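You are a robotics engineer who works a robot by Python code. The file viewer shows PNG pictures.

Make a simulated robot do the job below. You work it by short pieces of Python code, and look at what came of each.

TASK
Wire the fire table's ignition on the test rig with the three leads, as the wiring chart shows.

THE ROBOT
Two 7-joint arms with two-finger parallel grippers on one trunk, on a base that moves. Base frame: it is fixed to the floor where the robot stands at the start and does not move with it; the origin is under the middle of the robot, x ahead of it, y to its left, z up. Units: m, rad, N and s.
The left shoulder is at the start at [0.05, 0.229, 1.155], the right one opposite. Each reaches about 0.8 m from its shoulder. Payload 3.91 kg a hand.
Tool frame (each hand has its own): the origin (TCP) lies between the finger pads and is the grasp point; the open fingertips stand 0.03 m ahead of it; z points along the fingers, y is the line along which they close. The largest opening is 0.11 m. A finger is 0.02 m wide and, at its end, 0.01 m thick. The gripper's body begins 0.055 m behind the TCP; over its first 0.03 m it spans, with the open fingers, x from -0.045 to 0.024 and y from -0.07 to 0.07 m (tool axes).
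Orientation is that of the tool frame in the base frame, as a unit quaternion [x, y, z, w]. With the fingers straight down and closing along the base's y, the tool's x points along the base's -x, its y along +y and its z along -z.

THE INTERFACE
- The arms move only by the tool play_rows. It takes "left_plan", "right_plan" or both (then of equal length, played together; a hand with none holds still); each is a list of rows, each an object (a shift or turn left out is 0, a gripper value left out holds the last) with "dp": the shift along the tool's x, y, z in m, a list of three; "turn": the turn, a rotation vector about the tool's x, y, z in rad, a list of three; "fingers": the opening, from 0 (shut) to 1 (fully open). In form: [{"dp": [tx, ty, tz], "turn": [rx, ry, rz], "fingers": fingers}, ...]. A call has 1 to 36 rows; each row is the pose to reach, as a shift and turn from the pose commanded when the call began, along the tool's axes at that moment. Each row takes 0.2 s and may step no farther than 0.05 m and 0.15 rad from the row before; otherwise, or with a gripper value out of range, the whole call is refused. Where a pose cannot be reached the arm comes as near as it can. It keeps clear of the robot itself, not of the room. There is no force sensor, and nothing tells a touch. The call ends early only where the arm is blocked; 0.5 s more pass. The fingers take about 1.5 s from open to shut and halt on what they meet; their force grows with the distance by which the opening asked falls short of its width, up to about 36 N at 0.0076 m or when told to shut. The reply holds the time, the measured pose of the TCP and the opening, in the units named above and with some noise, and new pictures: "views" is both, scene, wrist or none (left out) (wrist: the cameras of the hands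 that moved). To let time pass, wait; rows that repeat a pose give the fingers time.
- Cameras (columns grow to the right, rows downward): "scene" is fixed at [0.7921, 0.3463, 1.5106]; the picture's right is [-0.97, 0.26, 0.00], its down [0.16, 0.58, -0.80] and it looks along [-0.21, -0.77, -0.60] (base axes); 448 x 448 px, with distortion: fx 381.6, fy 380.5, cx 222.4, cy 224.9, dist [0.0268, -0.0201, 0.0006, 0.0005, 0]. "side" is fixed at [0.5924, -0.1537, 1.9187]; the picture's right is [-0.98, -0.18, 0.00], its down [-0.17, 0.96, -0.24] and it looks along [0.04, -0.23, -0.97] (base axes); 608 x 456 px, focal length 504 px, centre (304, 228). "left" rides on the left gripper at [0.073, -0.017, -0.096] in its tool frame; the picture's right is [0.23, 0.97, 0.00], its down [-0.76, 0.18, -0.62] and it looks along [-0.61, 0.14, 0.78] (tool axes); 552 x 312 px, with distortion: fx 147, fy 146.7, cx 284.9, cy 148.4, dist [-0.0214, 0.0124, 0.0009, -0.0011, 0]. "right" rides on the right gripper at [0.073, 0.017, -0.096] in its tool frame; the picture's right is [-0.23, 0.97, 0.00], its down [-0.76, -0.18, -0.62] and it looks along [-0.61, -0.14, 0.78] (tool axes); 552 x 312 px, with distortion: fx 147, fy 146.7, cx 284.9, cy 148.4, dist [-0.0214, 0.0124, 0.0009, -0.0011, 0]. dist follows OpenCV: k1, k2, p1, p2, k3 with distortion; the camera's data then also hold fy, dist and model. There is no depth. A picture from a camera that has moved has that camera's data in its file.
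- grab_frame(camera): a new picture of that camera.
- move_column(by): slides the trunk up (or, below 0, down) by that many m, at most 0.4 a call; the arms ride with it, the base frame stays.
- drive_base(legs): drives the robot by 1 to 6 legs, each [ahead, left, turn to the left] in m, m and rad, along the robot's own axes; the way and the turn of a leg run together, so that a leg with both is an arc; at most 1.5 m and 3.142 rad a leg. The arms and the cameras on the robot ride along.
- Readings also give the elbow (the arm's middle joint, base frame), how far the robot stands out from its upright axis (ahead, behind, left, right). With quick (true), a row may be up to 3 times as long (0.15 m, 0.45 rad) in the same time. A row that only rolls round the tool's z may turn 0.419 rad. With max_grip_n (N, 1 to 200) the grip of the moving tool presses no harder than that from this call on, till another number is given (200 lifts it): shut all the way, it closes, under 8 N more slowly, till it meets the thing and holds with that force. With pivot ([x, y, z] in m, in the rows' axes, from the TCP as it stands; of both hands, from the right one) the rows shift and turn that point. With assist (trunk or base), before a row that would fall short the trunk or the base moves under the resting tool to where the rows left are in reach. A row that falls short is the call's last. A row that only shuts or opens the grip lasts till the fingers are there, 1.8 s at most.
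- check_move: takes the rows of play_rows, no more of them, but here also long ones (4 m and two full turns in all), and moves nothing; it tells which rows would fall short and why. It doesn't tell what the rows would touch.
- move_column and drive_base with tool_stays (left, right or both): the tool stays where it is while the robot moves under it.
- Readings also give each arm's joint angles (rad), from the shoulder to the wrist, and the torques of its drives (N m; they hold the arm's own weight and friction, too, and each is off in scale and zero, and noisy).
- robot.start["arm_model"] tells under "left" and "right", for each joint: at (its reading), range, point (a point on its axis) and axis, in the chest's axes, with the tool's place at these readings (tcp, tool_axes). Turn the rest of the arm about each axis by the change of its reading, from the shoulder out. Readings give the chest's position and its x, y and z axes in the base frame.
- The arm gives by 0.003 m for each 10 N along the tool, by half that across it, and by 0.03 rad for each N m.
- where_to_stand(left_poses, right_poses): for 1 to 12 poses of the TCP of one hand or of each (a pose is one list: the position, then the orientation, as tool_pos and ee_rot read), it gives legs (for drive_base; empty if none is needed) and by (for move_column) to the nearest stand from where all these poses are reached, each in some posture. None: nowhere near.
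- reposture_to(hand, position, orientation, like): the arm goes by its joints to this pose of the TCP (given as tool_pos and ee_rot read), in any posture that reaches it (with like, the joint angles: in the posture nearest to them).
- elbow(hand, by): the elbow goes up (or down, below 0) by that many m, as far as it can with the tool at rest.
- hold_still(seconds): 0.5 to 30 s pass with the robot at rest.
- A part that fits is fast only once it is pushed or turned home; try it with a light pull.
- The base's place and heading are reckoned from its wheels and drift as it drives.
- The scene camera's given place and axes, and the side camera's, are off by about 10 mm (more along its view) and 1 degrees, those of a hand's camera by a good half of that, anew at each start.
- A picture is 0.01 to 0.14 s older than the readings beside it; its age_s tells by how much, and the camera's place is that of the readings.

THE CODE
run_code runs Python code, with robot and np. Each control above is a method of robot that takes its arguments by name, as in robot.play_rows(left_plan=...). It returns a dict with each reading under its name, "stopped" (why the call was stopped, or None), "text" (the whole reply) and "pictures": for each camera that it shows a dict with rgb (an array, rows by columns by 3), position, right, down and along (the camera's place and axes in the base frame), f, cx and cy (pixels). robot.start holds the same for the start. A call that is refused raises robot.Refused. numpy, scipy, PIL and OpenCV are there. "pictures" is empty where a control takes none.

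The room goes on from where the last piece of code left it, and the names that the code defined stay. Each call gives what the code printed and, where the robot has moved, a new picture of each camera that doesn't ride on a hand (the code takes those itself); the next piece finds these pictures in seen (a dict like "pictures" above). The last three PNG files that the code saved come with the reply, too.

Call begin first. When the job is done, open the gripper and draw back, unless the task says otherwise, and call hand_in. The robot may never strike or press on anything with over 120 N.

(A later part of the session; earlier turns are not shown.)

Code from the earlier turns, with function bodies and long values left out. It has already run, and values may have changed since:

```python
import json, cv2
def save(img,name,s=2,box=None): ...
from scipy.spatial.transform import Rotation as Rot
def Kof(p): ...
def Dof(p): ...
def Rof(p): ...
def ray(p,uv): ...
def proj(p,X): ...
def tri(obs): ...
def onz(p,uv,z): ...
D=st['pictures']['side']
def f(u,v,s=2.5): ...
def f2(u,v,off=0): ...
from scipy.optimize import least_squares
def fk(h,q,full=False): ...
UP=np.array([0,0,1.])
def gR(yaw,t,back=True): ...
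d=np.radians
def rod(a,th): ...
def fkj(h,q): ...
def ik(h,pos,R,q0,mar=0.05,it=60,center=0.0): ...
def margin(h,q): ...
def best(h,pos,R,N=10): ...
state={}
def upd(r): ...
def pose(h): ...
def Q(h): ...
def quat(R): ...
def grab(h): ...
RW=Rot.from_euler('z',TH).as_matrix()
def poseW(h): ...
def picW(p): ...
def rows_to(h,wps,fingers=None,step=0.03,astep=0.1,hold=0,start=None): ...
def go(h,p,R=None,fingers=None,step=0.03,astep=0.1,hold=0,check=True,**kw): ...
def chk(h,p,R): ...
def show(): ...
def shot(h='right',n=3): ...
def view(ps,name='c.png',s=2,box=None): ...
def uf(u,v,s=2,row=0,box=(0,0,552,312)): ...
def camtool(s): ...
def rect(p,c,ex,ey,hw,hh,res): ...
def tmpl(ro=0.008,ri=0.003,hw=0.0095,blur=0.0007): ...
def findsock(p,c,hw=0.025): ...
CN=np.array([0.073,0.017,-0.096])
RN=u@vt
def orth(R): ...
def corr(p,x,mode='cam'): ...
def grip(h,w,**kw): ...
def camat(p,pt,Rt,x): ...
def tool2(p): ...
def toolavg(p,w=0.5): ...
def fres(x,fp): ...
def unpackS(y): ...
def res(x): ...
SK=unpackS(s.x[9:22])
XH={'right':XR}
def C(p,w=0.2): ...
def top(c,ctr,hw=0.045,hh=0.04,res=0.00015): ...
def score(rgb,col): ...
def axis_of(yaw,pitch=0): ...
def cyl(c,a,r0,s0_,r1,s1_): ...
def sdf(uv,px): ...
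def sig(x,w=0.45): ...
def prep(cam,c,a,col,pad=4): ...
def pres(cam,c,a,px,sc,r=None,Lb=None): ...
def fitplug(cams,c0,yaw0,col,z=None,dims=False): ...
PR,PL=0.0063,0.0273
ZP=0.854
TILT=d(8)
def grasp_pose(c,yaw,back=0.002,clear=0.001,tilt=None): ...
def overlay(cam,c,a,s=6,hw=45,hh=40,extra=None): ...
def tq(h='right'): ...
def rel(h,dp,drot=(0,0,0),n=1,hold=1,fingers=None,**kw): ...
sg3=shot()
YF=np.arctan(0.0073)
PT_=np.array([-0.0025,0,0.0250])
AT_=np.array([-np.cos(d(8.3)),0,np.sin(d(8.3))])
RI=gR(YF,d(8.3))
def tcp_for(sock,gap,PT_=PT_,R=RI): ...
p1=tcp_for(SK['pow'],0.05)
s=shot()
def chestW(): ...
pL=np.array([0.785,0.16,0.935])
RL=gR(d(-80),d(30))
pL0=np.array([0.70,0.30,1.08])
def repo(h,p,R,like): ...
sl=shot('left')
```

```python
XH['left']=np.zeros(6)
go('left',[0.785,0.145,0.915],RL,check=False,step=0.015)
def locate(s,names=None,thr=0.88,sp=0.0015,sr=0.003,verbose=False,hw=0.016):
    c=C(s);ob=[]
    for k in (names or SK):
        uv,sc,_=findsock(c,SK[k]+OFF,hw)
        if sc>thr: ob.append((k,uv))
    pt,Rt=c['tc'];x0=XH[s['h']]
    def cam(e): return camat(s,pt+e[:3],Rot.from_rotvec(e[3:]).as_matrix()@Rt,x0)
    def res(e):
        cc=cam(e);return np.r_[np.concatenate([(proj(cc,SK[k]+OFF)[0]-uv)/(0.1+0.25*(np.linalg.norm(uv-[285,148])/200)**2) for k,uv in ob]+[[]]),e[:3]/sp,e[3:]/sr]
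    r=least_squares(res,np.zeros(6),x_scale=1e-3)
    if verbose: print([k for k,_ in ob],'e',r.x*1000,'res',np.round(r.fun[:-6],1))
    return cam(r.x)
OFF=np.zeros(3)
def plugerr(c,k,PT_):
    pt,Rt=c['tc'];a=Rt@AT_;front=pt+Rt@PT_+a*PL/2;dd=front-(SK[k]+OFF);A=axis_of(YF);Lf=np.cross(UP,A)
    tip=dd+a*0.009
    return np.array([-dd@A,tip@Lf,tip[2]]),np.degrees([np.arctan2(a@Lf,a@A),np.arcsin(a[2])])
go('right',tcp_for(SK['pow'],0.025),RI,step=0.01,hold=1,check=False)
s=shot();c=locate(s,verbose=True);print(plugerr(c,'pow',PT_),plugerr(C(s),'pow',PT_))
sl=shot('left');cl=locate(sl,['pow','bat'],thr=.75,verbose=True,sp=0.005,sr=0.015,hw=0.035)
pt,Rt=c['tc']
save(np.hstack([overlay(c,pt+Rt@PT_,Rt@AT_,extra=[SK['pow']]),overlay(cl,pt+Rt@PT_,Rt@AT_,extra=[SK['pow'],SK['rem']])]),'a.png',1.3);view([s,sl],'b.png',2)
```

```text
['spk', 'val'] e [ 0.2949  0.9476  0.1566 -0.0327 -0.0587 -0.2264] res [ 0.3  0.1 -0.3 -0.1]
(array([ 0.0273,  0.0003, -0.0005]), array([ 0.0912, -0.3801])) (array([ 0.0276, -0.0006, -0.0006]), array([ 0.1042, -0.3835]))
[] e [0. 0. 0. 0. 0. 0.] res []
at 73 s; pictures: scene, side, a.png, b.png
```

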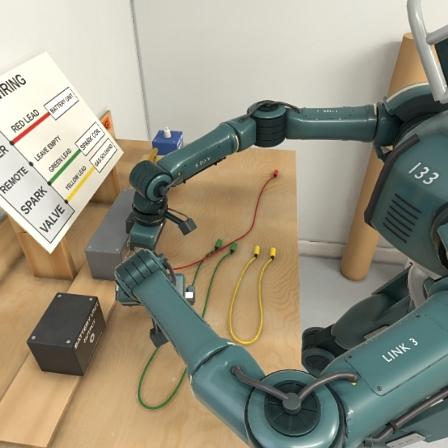

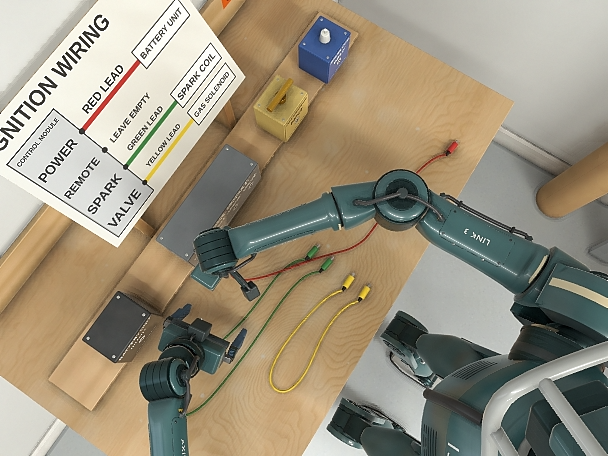

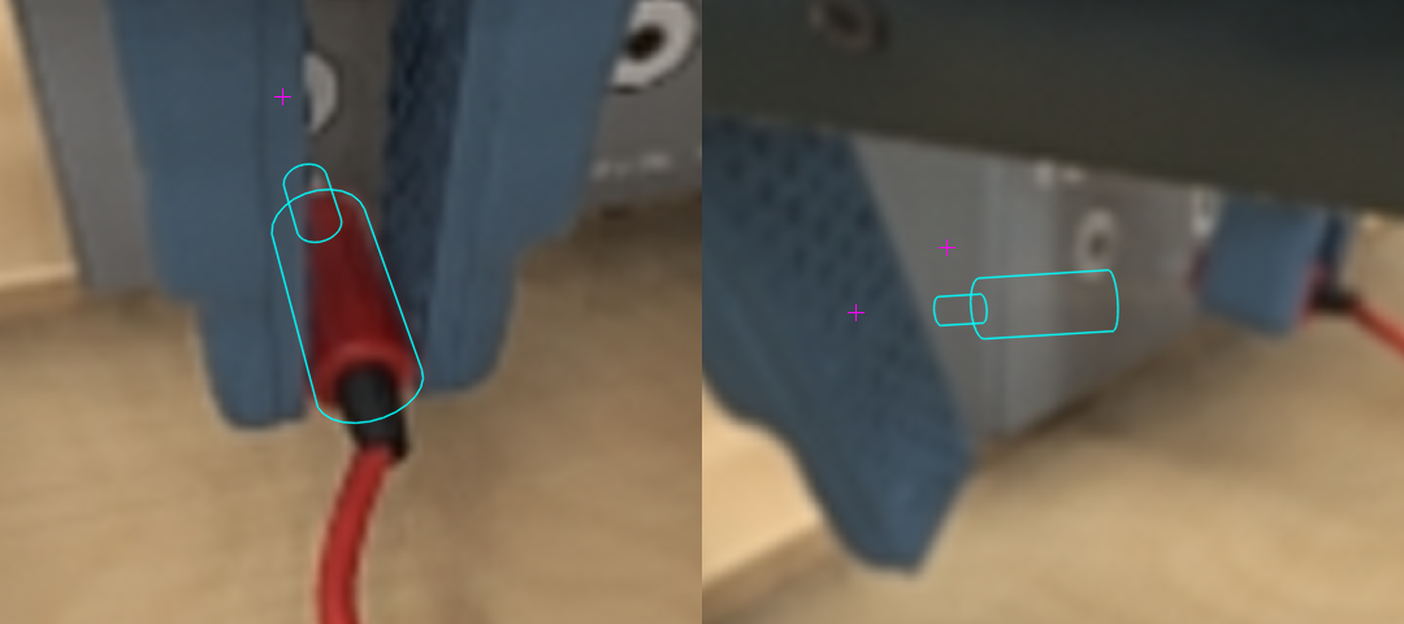

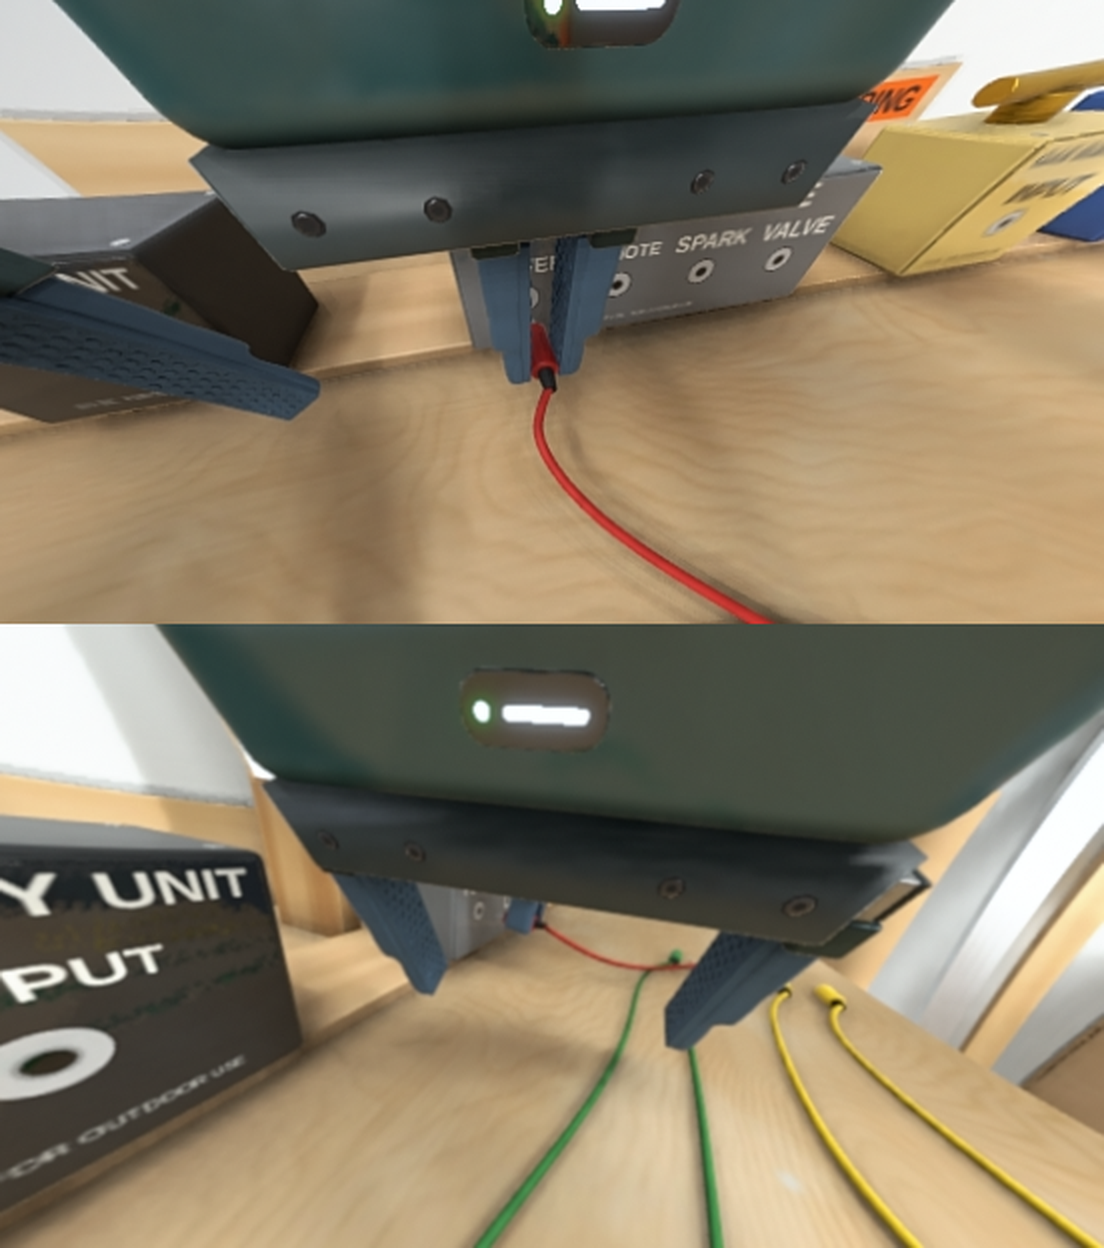

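```python
CNS={'right':CN,'left':CN*[1,-1,1]}
RNL=orth(np.array([[0.2275,0.9738,0],[-0.7601,0.1776,-0.625],[-0.6086,0.1422,0.7806]]).T)
RNS={'right':RN,'left':RNL}
def camat(p,pt,Rt,x):
    h=p['h'];q=dict(p);Rc=Rt@Rot.from_rotvec(x[3:6]).as_matrix()@RNS[h]
    q['position']=pt+Rt@(CNS[h]+x[:3]);q['right'],q['down'],q['along']=Rc.T;q['tc']=(pt,Rt);return q
def tool2(p):
    h=p['h'];Rt=orth(Rof(p))@RNS[h].T;return p['position']-Rt@CNS[h],Rt
print(camtool(sl))
cl=locate(sl,['pow','bat'],thr=.7,verbose=True,sp=0.005,sr=0.015,hw=0.045)
pt,Rt=c['tc']
save(np.vstack([overlay(cl,pt+Rt@PT_,Rt@AT_,s=14,hw=35,hh=20,extra=[SK['pow'],SK['rem']]),cv2.resize(sl['rgb'][::-1,::-1][125:165,222:292],None,fx=14,fy=14,interpolation=cv2.INTER_CUBIC)]),'a.png',1)
```

```text
(array([ 0.0728, -0.0181, -0.0944]), array([[ 0.2288, -0.7608, -0.6073],
       [ 0.9735,  0.1785,  0.143 ],
       [-0.0004, -0.624 ,  0.7814]]))
['pow', 'bat'] e [ 6.9851  3.4429  4.234  -0.3755 -5.0492  8.3249] res [0. 0. 0. 0.]
at 73 s; pictures: a.png
```

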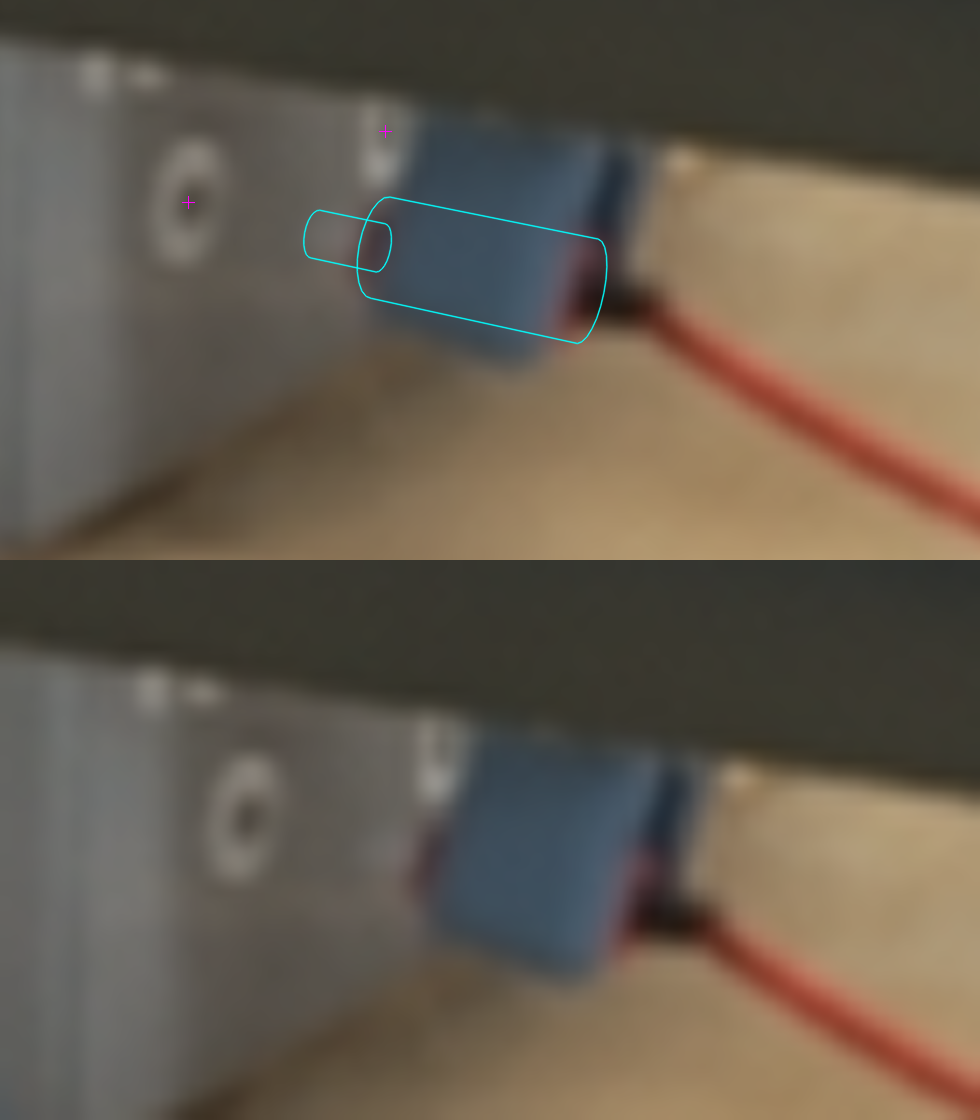

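```python
def force(t0,h='right'):
    T,RT,J,P=fkj(h,Q(h));w=1/np.array([.5,.5,.4,.35,.15,.12,.05])
    F=np.linalg.lstsq(J[:3].T*w[:,None],(tq(h)-t0)*w,rcond=None)[0];return np.round(F,1)  # force that the tool exerts
A_=axis_of(YF);L_=np.cross(UP,A_)
def meas(k,names=None,n=2):
    s=shot(n=n);c=locate(s,names);e,an=plugerr(c,k,PT_);return e,an,c
def step_to(e,gap,an=None,gain=1.0):
    rel('right',A_*(e[0]-gap)-L_*e[1]*gain-UP*e[2]*gain,n=max(1,int(abs(e[0]-gap)/0.004)),hold=1)
e,an,c=meas('pow');print(e*1000,an)
for gap in[0.016,0.013]:
    step_to(e,gap);e,an,c=meas('pow');print(gap,e*1000,an,tq())
t0=tq();log=[]
for i in range(4):
    rel('right',A_*0.0025);e,an,c=meas('pow');sl=shot('left',2);log.append((c,sl));print(e*1000,an,force(t0),state['right_gripper_width'])
    if force(t0)[0]>10:break
save(np.vstack([np.hstack([cv2.resize(c['rgb'][::-1,::-1][135:205,235:305],None,fx=5,fy=5,interpolation=cv2.INTER_CUBIC) for c,sl in log]),np.hstack([cv2.resize(sl['rgb'][::-1,::-1][125:160,230:265],None,fx=10,fy=10,interpolation=cv2.INTER_CUBIC) for c,sl in log])]),'a.png',1)
```

```text
[27.3242  0.3509 -0.479 ] [ 0.0919 -0.3802]
0.016 [15.871   0.791   0.6417] [-0.0143 -0.3851] [16.61 -0.34  4.15 -0.1  -0.11 -0.23 -0.04]
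0.013 [13.267   0.0007 -0.4244] [ 0.0755 -0.3972] [16.69 -1.14  4.15 -0.02 -0.09 -0.16  0.05]
[10.1794  0.7719  0.1189] [ 0.0586 -0.3917] [ 0.6 -0.2 -0.8] 0.0115
[ 8.7005 -0.1168  0.4113] [ 0.1074 -0.3826] [ 1.5 -0.1 -1.1] 0.0115
[ 6.7375 -0.2927  0.237 ] [-0.0153 -0.5454] [ 5.2  0.7 -0.8] 0.0115
[ 5.431  -0.2849  0.1264] [-0.0544 -0.7397] [ 7.7  1.8 -0.9] 0.0115
at 77 s; pictures: scene, side, a.png
```

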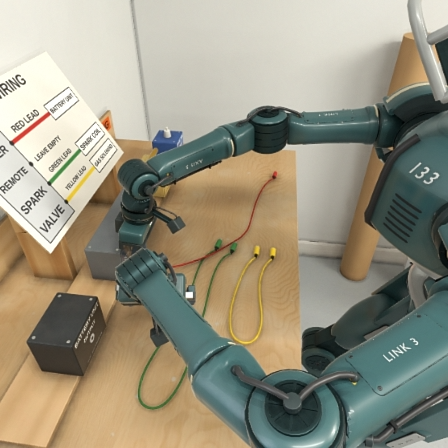

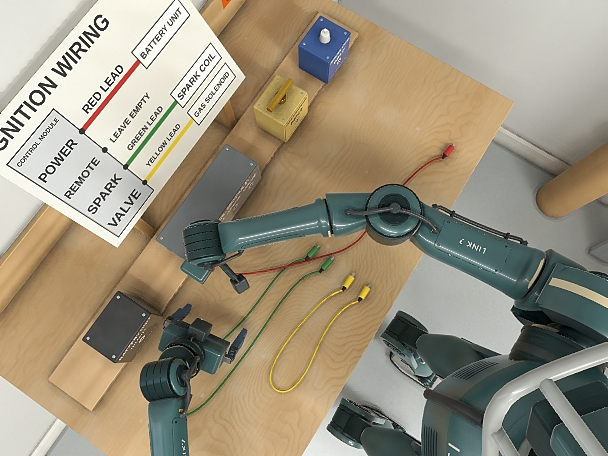

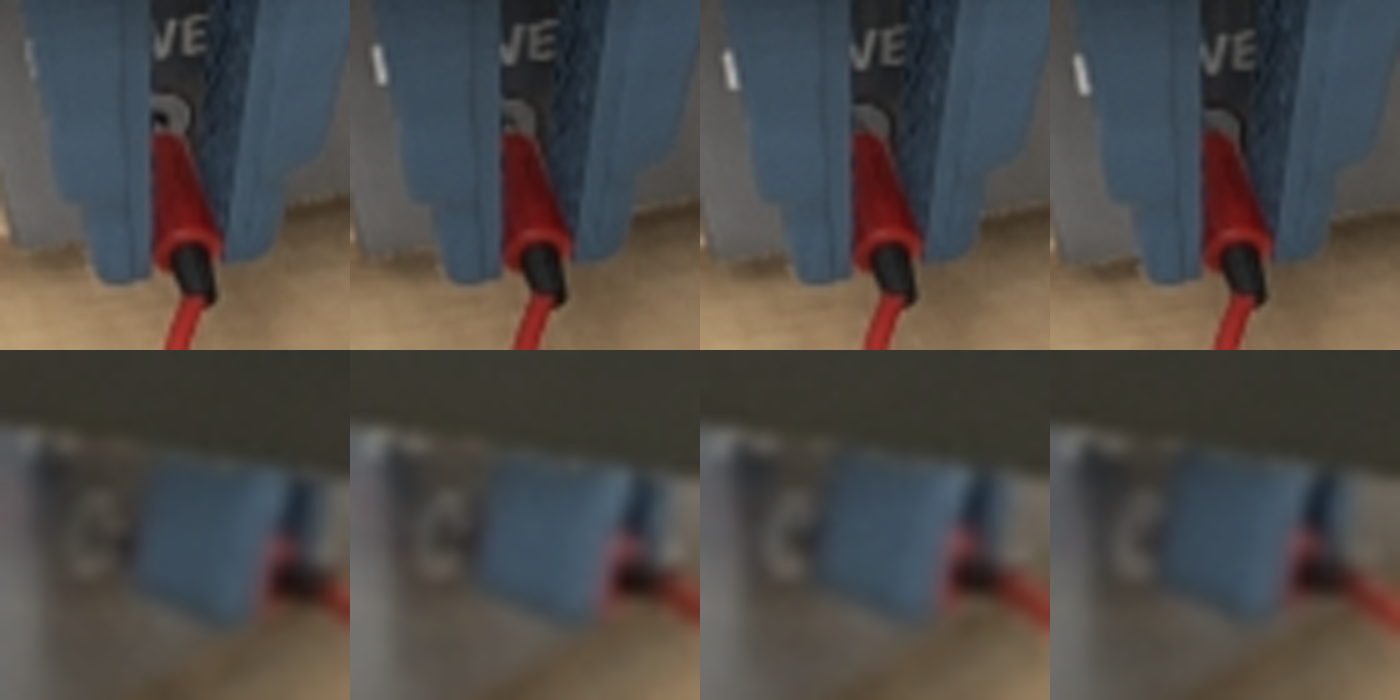

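```python
def strip(log,name='a.png'):
    rows=[np.hstack([cv2.resize(c['rgb'][::-1,::-1][135:205,235:305],None,fx=5,fy=5,interpolation=cv2.INTER_CUBIC) for c,sl in log])]
    if log[0][1] is not None: rows.append(np.hstack([cv2.resize(sl['rgb'][::-1,::-1][125:160,230:265],None,fx=10,fy=10,interpolation=cv2.INTER_CUBIC) for c,sl in log]))
    save(np.vstack(rows),name,1)
log=[]
for i in range(4):
    rel('right',A_*0.002);e,an,c=meas('pow');sl=shot('left',2);log.append((c,sl));print(e*1000,an,force(t0),state['right_gripper_width'],poseW('right')[0])
    if force(t0)[0]>18:break
strip(log)
```

```text
[ 4.5056 -0.3409  0.1915] [ 0.0849 -0.9817] [10.9  1.4 -0.9] 0.0115 [0.8623 0.0295 0.9252]
[ 1.0984 -0.4213  0.0514] [ 0.0154 -0.9098] [10.2  1.4 -2. ] 0.0115 [0.8658 0.0299 0.9251]
[ 0.0417 -0.2622  0.2296] [ 0.0333 -1.0349] [13.8  3.5 -2.4] 0.0115 [0.8662 0.0307 0.9247]
[-0.0069 -0.2643  0.1804] [ 0.0446 -1.285 ] [19.6  3.6 -2.6] 0.0115 [0.8664 0.0307 0.9249]
at 79 s; pictures: scene, side, a.png
```

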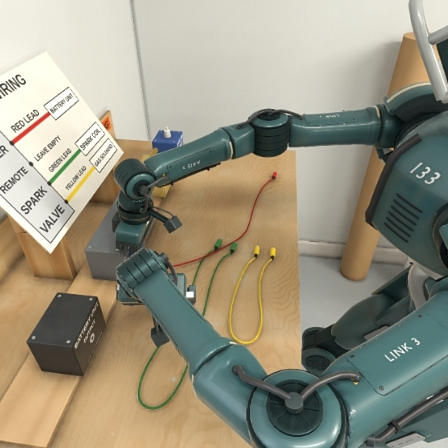

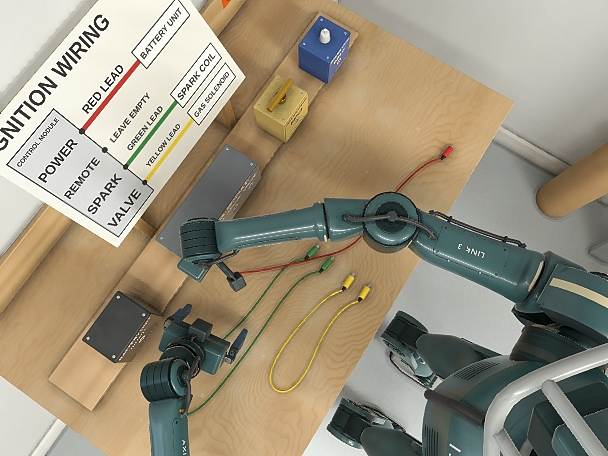

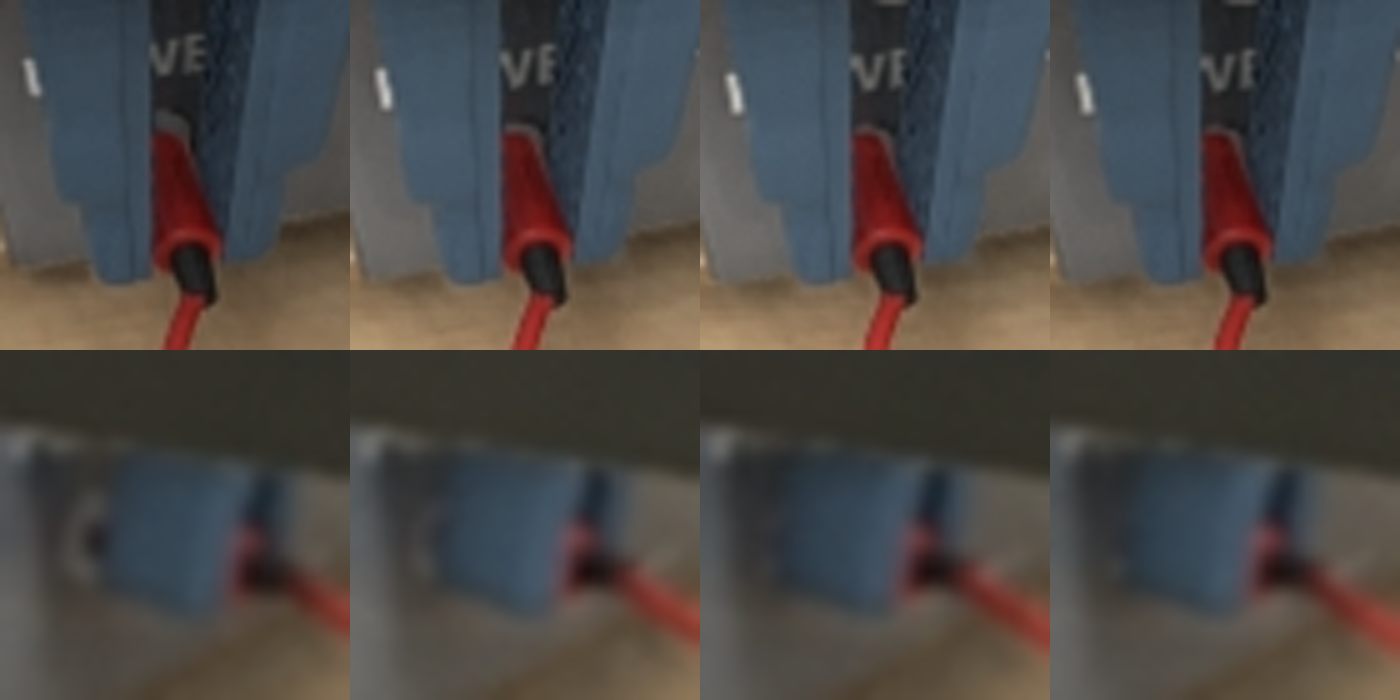

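```python
log=[]
for dx in [0.003,0.002,0.0012,0.001,0.001]:
    rel('right',-A_*dx);e,an,c=meas('pow');print(e*1000,an,force(t0),poseW('right')[0])
    if force(t0)[0]<-2.5:break
```

```text
[ 0.1251 -0.1851  0.3641] [ 0.0356 -0.9413] [12.4  2.9 -2.4] [0.8662 0.0307 0.9247]
[ 0.0685 -0.2443  0.3339] [ 0.0325 -0.5195] [ 6.6  0.9 -2.1] [0.8661 0.0307 0.9246]
[ 0.0364 -0.2699  0.2793] [-0.044 -0.397] [ 3.7  1.4 -2. ] [0.866  0.0306 0.9245]
[-0.0392 -0.3128  0.1788] [-0.0765 -0.2715] [ 1.1  1.6 -1.9] [0.8659 0.0307 0.9244]
[ 0.1081 -0.241   0.3171] [-0.0947 -0.0271] [-2.2  3.1 -2.2] [0.8658 0.0308 0.9244]
at 81 s; pictures: scene, side
```

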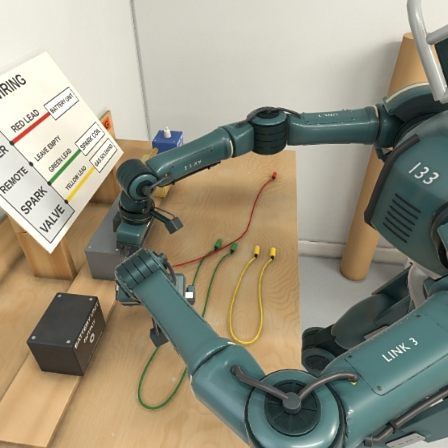

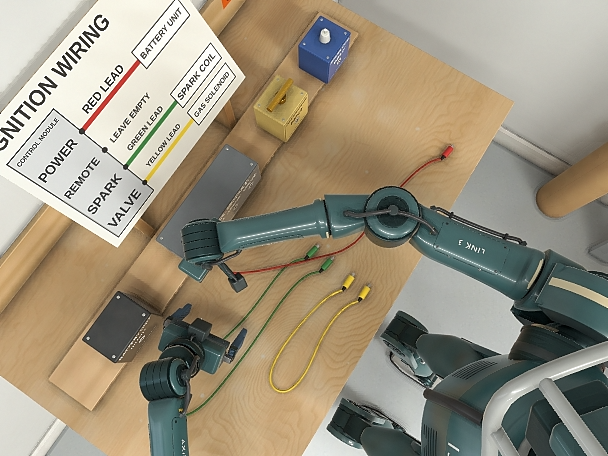

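```python
rel('right',-A_*0.0007);e,an,c=meas('pow');print(e*1000,an,force(t0))
rel('right',A_*0.005,n=2);e,an,c=meas('pow');print(e*1000,an,force(t0))
rel('right',-A_*0.0028);e,an,c=meas('pow');print(e*1000,an,force(t0))
grip('right',0.03);s1_=shot()
rel('right',-A_*0.012+UP*0.045,n=4);s2_=shot();sl=shot('left')
save(np.hstack([cv2.resize(s['rgb'][::-1,::-1][130:230,225:315],None,fx=5,fy=5,interpolation=cv2.INTER_CUBIC) for s in[s1_,s2_]]+[cv2.resize(sl['rgb'][::-1,::-1][120:170,225:275],None,fx=10,fy=10,interpolation=cv2.INTER_CUBIC)]),'a.png',1)
```

```text
[ 0.1403 -0.2459  0.261 ] [-0.1339  0.2142] [-4.6  2.9 -2.1]
[-0.0865 -0.3354  0.1033] [-0.1588 -0.7017] [ 7.6  4.2 -1.2]
[ 0.2321 -0.1331  0.4743] [-0.0204 -0.5052] [ 3.5  1.8 -2.3]
at 85 s; pictures: scene, side, a.png
```

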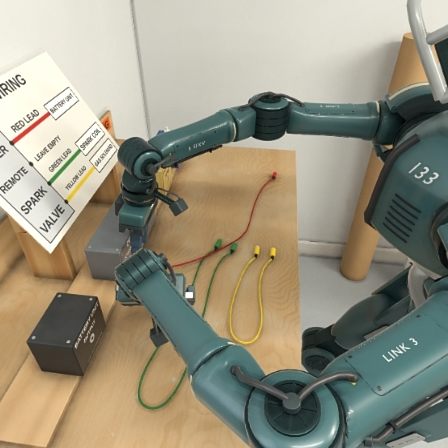

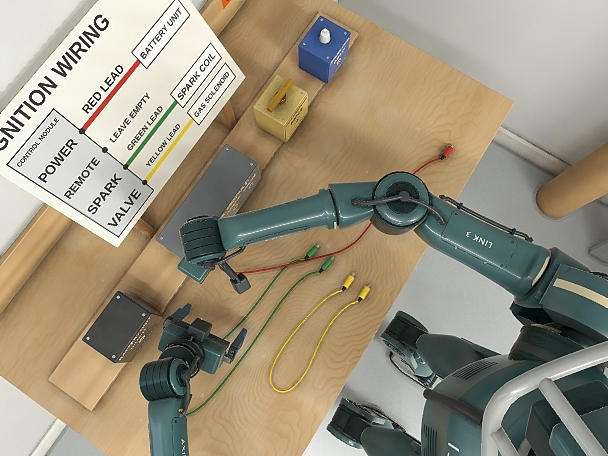

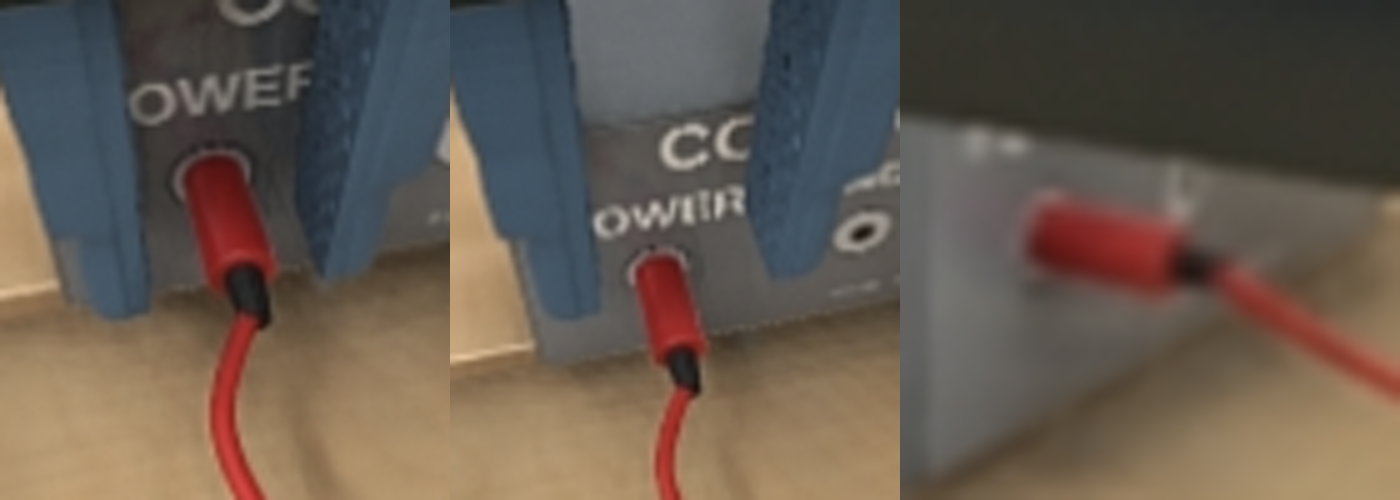

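```python
go('left',[0.74,0.22,1.02],RL,check=False)
go('left',[0.60,0.33,1.13],gR(d(-80),d(10)),check=False)
Lw,Rw=picW(pleft),picW(pright)
print('left foot',tri([(Lw,f2(598,172)),(Rw,f2(700,790,624))]),onz(Lw,f2(598,172),0),onz(Rw,f2(700,790,624),0),'right foot',onz(Rw,f2(455,740,624),0))
print('leg up',tri([(Lw,f2(628,268)),(Rw,f2(812,868,624))]))
print('r2',onz(picW(seen['side']),(447,151),0.87),onz(picW(D),f(1149,351),0.87))
go('right',[0.78,0.0,1.02],gR(0,TILT),check=False)
go('right',[0.66,-0.28,1.02],gR(d(-55),TILT),check=False)
go('right',[0.585,-0.47,0.95],gR(d(-100),TILT),check=False);show()
s=shot();view([s],'a.png',2.5)
```

```text
left foot (array([0.5508, 0.3758, 0.0471]), [1.5, 1.6]) [0.547  0.3872 0.    ] [0.5711 0.3974 0.    ] right foot [ 0.5582 -0.6014  0.    ]
leg up (array([0.5584, 0.416 , 0.6902]), [0.7, 0.7])
r2 [ 0.5745 -0.4481  0.87  ] [ 0.5642 -0.4859  0.87  ]
left [0.6017 0.3313 1.129 ] yaw -79.8 tilt 10.0 roll -0.1 q [ 1.84  1.31 -1.34  2.06 -1.16  1.82  2.6 ] w 0.11
right [ 0.5844 -0.4731  0.9522] yaw -100.0 tilt 8.0 roll -0.2 q [ 1.52  1.66 -1.6   1.93 -1.72  1.56 -1.12] w 0.0301
base [0.243, -0.0713, -0.404] chestW [0.2518 0.0296 1.1627] t 94.1
at 94 s; pictures: scene, side, a.png
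```

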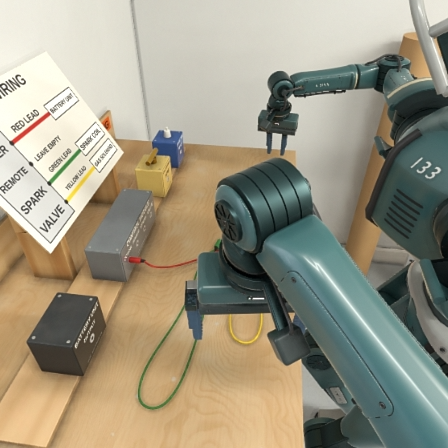

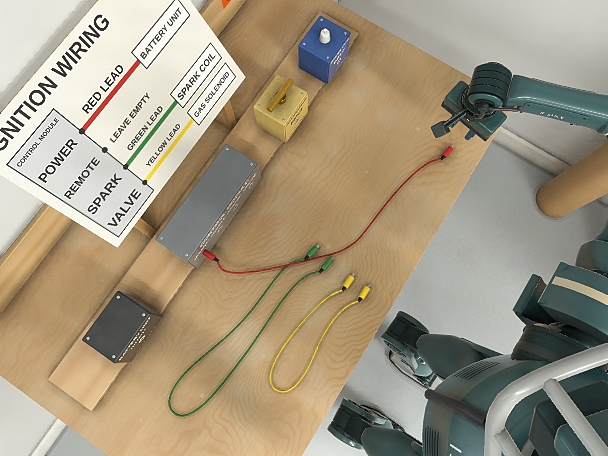

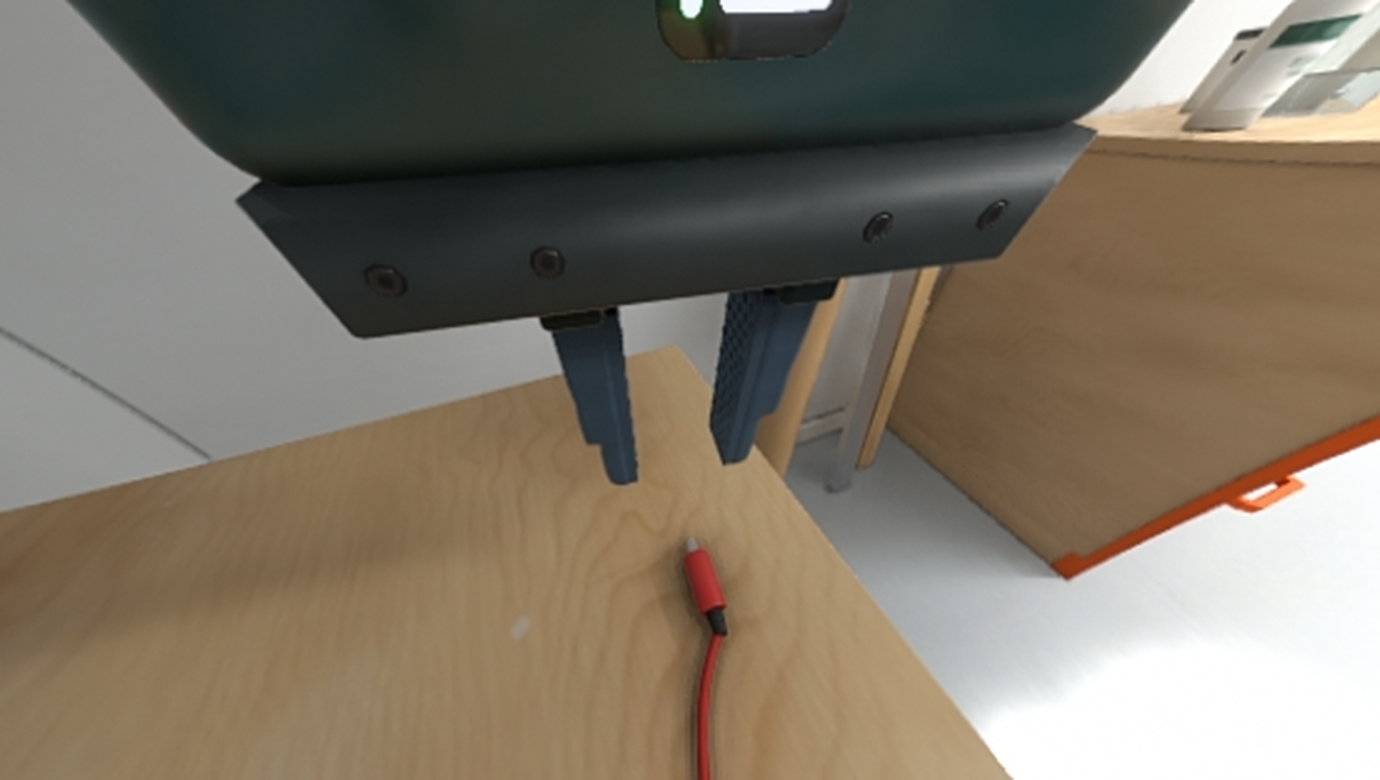

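```python
def hover(c0,y0,col,op=0.03):
    pg,Rg=grasp_pose(c0,y0)
    go('right',pg+UP*0.035,Rg,fingers=op/0.11,check=False,hold=1,step=0.02);s=shot(n=2);c=C(s)
    x,e=fitplug([c],c0,y0,col,z=ZP);x,e=fitplug([c],x[:3],x[3],col,z=ZP);print('fit',x[:3],np.degrees(x[3]),e)
    return x,c
def descend(x,col):
    pg,Rg=grasp_pose(x[:3],x[3])
    go('right',pg+UP*0.012,Rg,hold=1,step=0.01,check=False);s=shot(n=2);c=C(s);t0=tq()
    x,e=fitplug([c],x[:3],x[3],col,z=ZP);print('fit',x[:3],np.degrees(x[3]),e)
    pg,Rg=grasp_pose(x[:3],x[3]);pt,Rt=c['tc']
    rel('right',pg+UP*0.003-pt,Rot.from_matrix(Rg@Rt.T).as_rotvec(),n=2);print(poseW('right')[0]-pg,force(t0));t0=tq()
    for i in range(5):
        z0=poseW('right')[0][2];rel('right',[0,0,-0.0012]);z1=poseW('right')[0][2];F=force(t0);print('z',z1,F)
        if F[2]<-2.5 or z1<0.879:break
    s=shot();c=C(s);x,e=fitplug([c],x[:3],x[3],col,z=ZP);pt,Rt=c['tc'];print('in tool',Rt.T@(x[:3]-pt),Rt.T@axis_of(x[3]),e)
    return x,c
c=C(s);c0=onz(c,uf(704,580,2.5),ZP);tp=onz(c,uf(691,540,2.5),ZP);y0=np.arctan2(*(tp-c0)[1::-1]);print(c0,np.degrees(y0))
x,e=fitplug([c],c0,y0,'red',z=ZP);print(x,np.degrees(x[3]))
x,ca=hover(x[:3],x[3],'red');im1=overlay(ca,x[:3],axis_of(x[3]))
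x,cb=descend(x,'red')
save(np.hstack([im1,overlay(cb,x[:3],axis_of(x[3]))]),'a.png',1.2)
```

```text
[ 0.5803 -0.4516  0.854 ] -97.63296313272427
[ 0.5809 -0.4503  0.854  -1.6971  0.0063  0.0273] -97.23844559281301
fit [ 0.5807 -0.4503  0.854 ] -97.84129105758153 0.10756338148444693
fit [ 0.5802 -0.451   0.854 ] -97.63383773673459 0.12613420249059523
[0.0008 0.0005 0.0028] [-0.1 -0.2 -0.4]
z 0.8813 [-1.3  0.3 -0.1]
z 0.8813 [-0.6  0.5 -1.5]
z 0.8813 [-0.1  0.9 -3.5]
in tool [-0.0026 -0.0001  0.0278] [-0.99    0.0037  0.1413] 0.1566052724021844
at 99 s; pictures: scene, side, a.png
```

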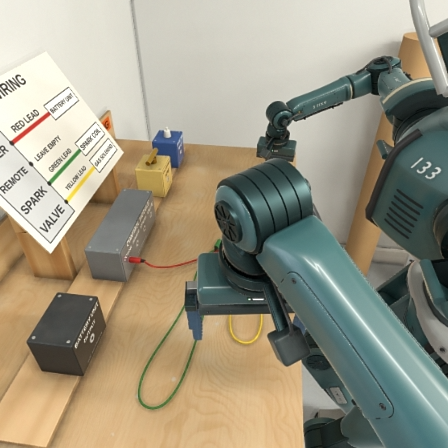

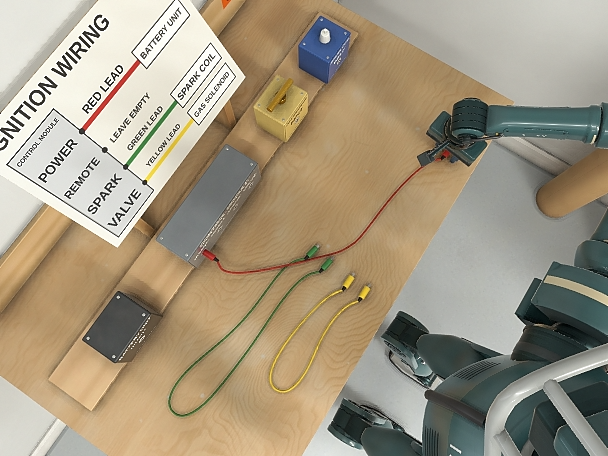

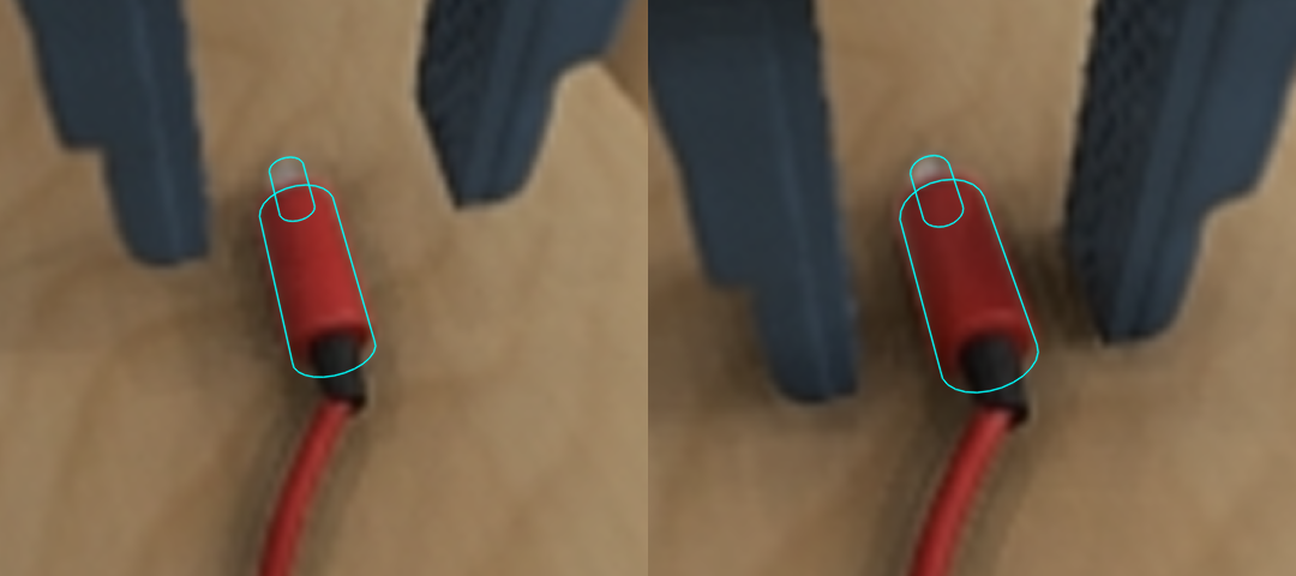

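```python
ZP=0.8555
def close_lift(dz=0.04):
    rel('right',[0,0,0.0008],hold=0)
    grip('right',0.017);grip('right',0);w=state['right_gripper_width']
    rel('right',[0,0,dz],n=4);print('width',w,state['right_gripper_width'])
    s=shot();ims=[]
    for q in[sg3,s]:
        c=C(q);pt,Rt=c['tc'];ims.append(overlay(c,pt+Rt@np.array([-0.0025,0,0.025]),Rt@AT_,s=9,hw=25,hh=30))
    save(np.hstack(ims),'a.png',1.3);return s
h2=close_lift()
```

```text
width 0.0113 0.0113
at 101 s; pictures: scene, side, a.png
```

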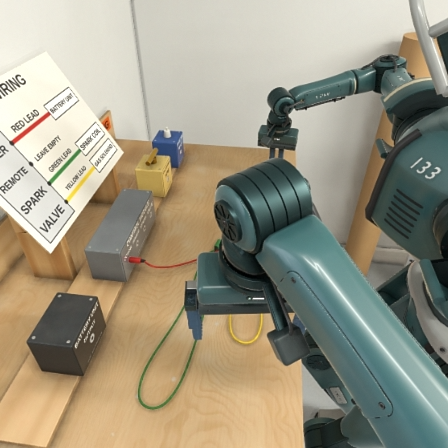

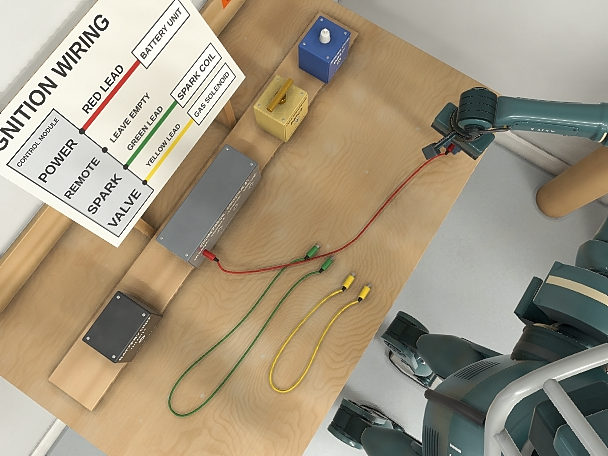

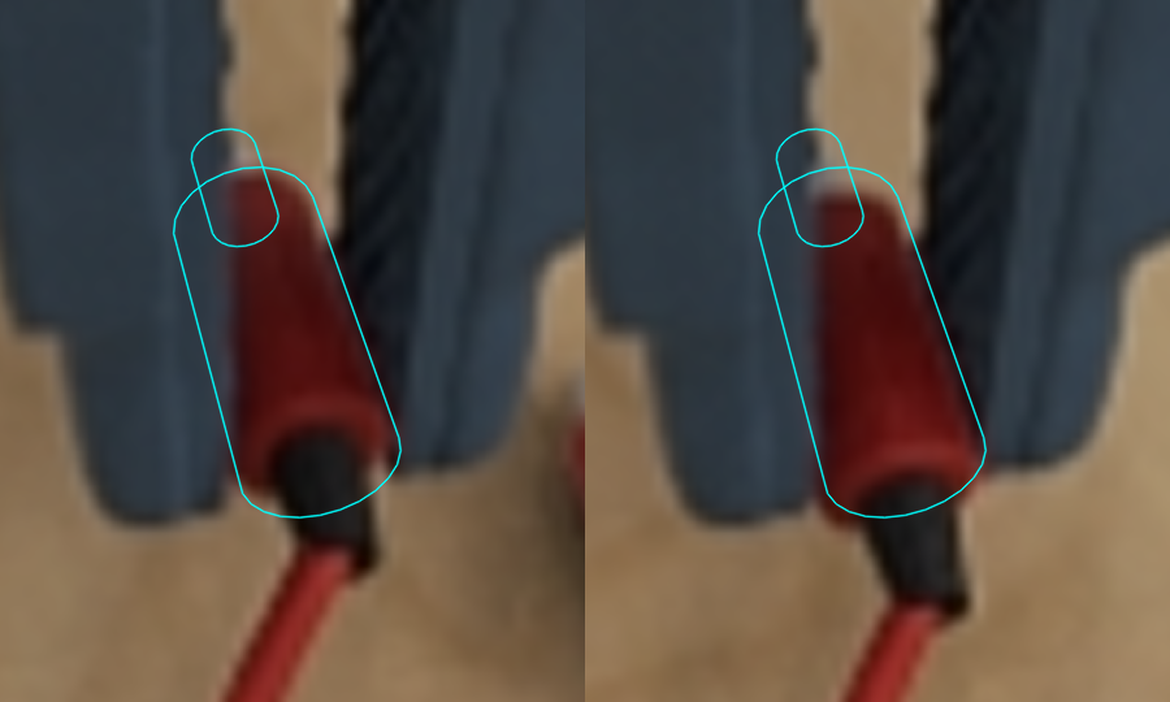

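```python
def held(ss,name='a.png',s=8):
    ims=[]
    for q in ss:
        c=C(q);pt,Rt=c['tc'];ims.append(overlay(c,pt+Rt@np.array([-0.0025,0,0.025]),Rt@AT_,s=s,hw=20,hh=28))
    save(np.hstack(ims),name,1)
p,R=poseW('right')
rel('right',[0.003,0.02,0.886-p[2]],n=4);print(poseW('right')[0])
rel('right',[0,0,0.8835-poseW('right')[0][2]]);print(poseW('right')[0])
grip('right',0.016);grip('right',0.03)
rel('right',[0,0,0.02],n=2);s=shot();c=C(s)
p,R=poseW('right');c0=p+R@PT_;c0[2]=ZP
x,e=fitplug([c],c0,d(-97.6),'red',z=ZP);x,e=fitplug([c],x[:3],x[3],'red',z=ZP);print(x,np.degrees(x[3]),e)
x,cb=descend(x,'red')
rel('right',[0,0,0.0015],hold=1);q1=shot()
grip('right',0.018);grip('right',0,max_grip_n=8);q2=shot();print(state['right_gripper_width'])
held([sg3,cb,q1,q2])
```

```text
[ 0.5853 -0.4242  0.8845]
[ 0.5845 -0.4269  0.8835]
[ 0.5844 -0.4313  0.8555 -1.8143  0.0063  0.0273] -103.95309070468701 0.1169187436668221
fit [ 0.584  -0.431   0.8555] -103.97354357613983 0.1367378047080594
[-0.0016 -0.0003  0.0029] [-0.1  0.3  0.9]
z 0.8823 [ 0.2  0.  -0.6]
z 0.8808 [-0.6  0.2  0.8]
z 0.8808 [-0.2  0.6 -1.4]
z 0.8808 [ 0.7  1.1 -6.2]
in tool [-0.0016  0.0004  0.0258] [-0.9904  0.0121  0.1379] 0.16708634945171605
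0.0123
at 111 s; pictures: scene, side, a.png
```

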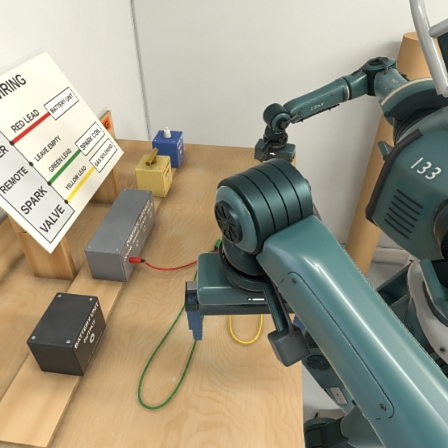

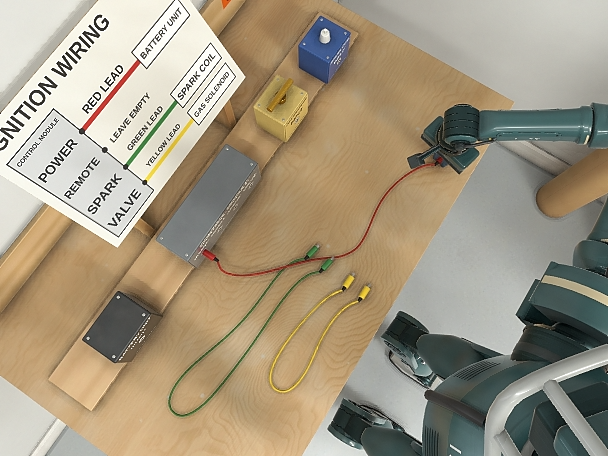

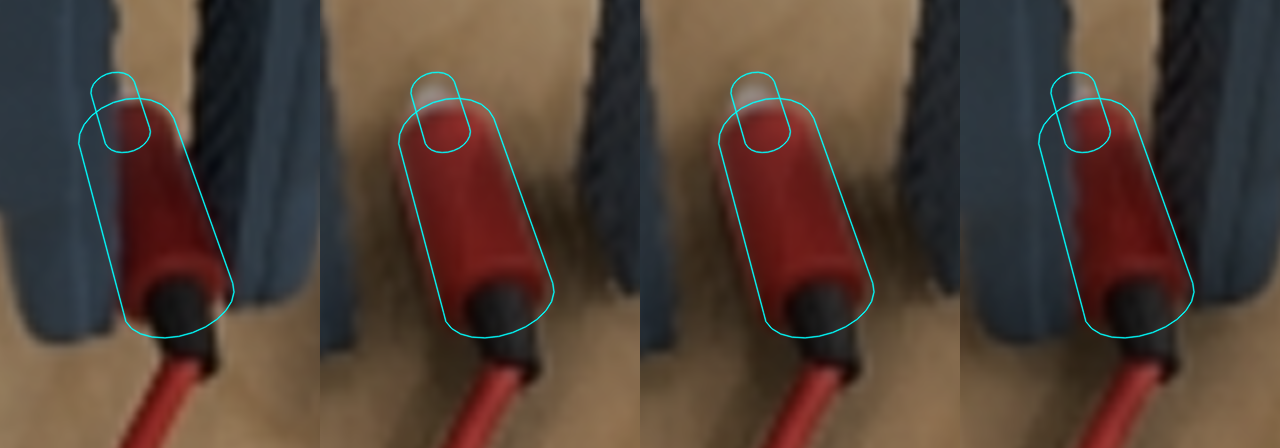

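```python
grip('right',0,max_grip_n=20);q3=shot();print(state['right_gripper_width'])
grip('right',0,max_grip_n=200);upd(robot.hold_still(seconds=0.5));q4=shot();print(state['right_gripper_width'])
rel('right',[0.005,0.01,0.04],n=5);q5=shot();print(state['right_gripper_width'])
held([sg3,q3,q4,q5])
```

```text
0.012
0.0114
0.0114
at 113 s; pictures: scene, side, a.png
```

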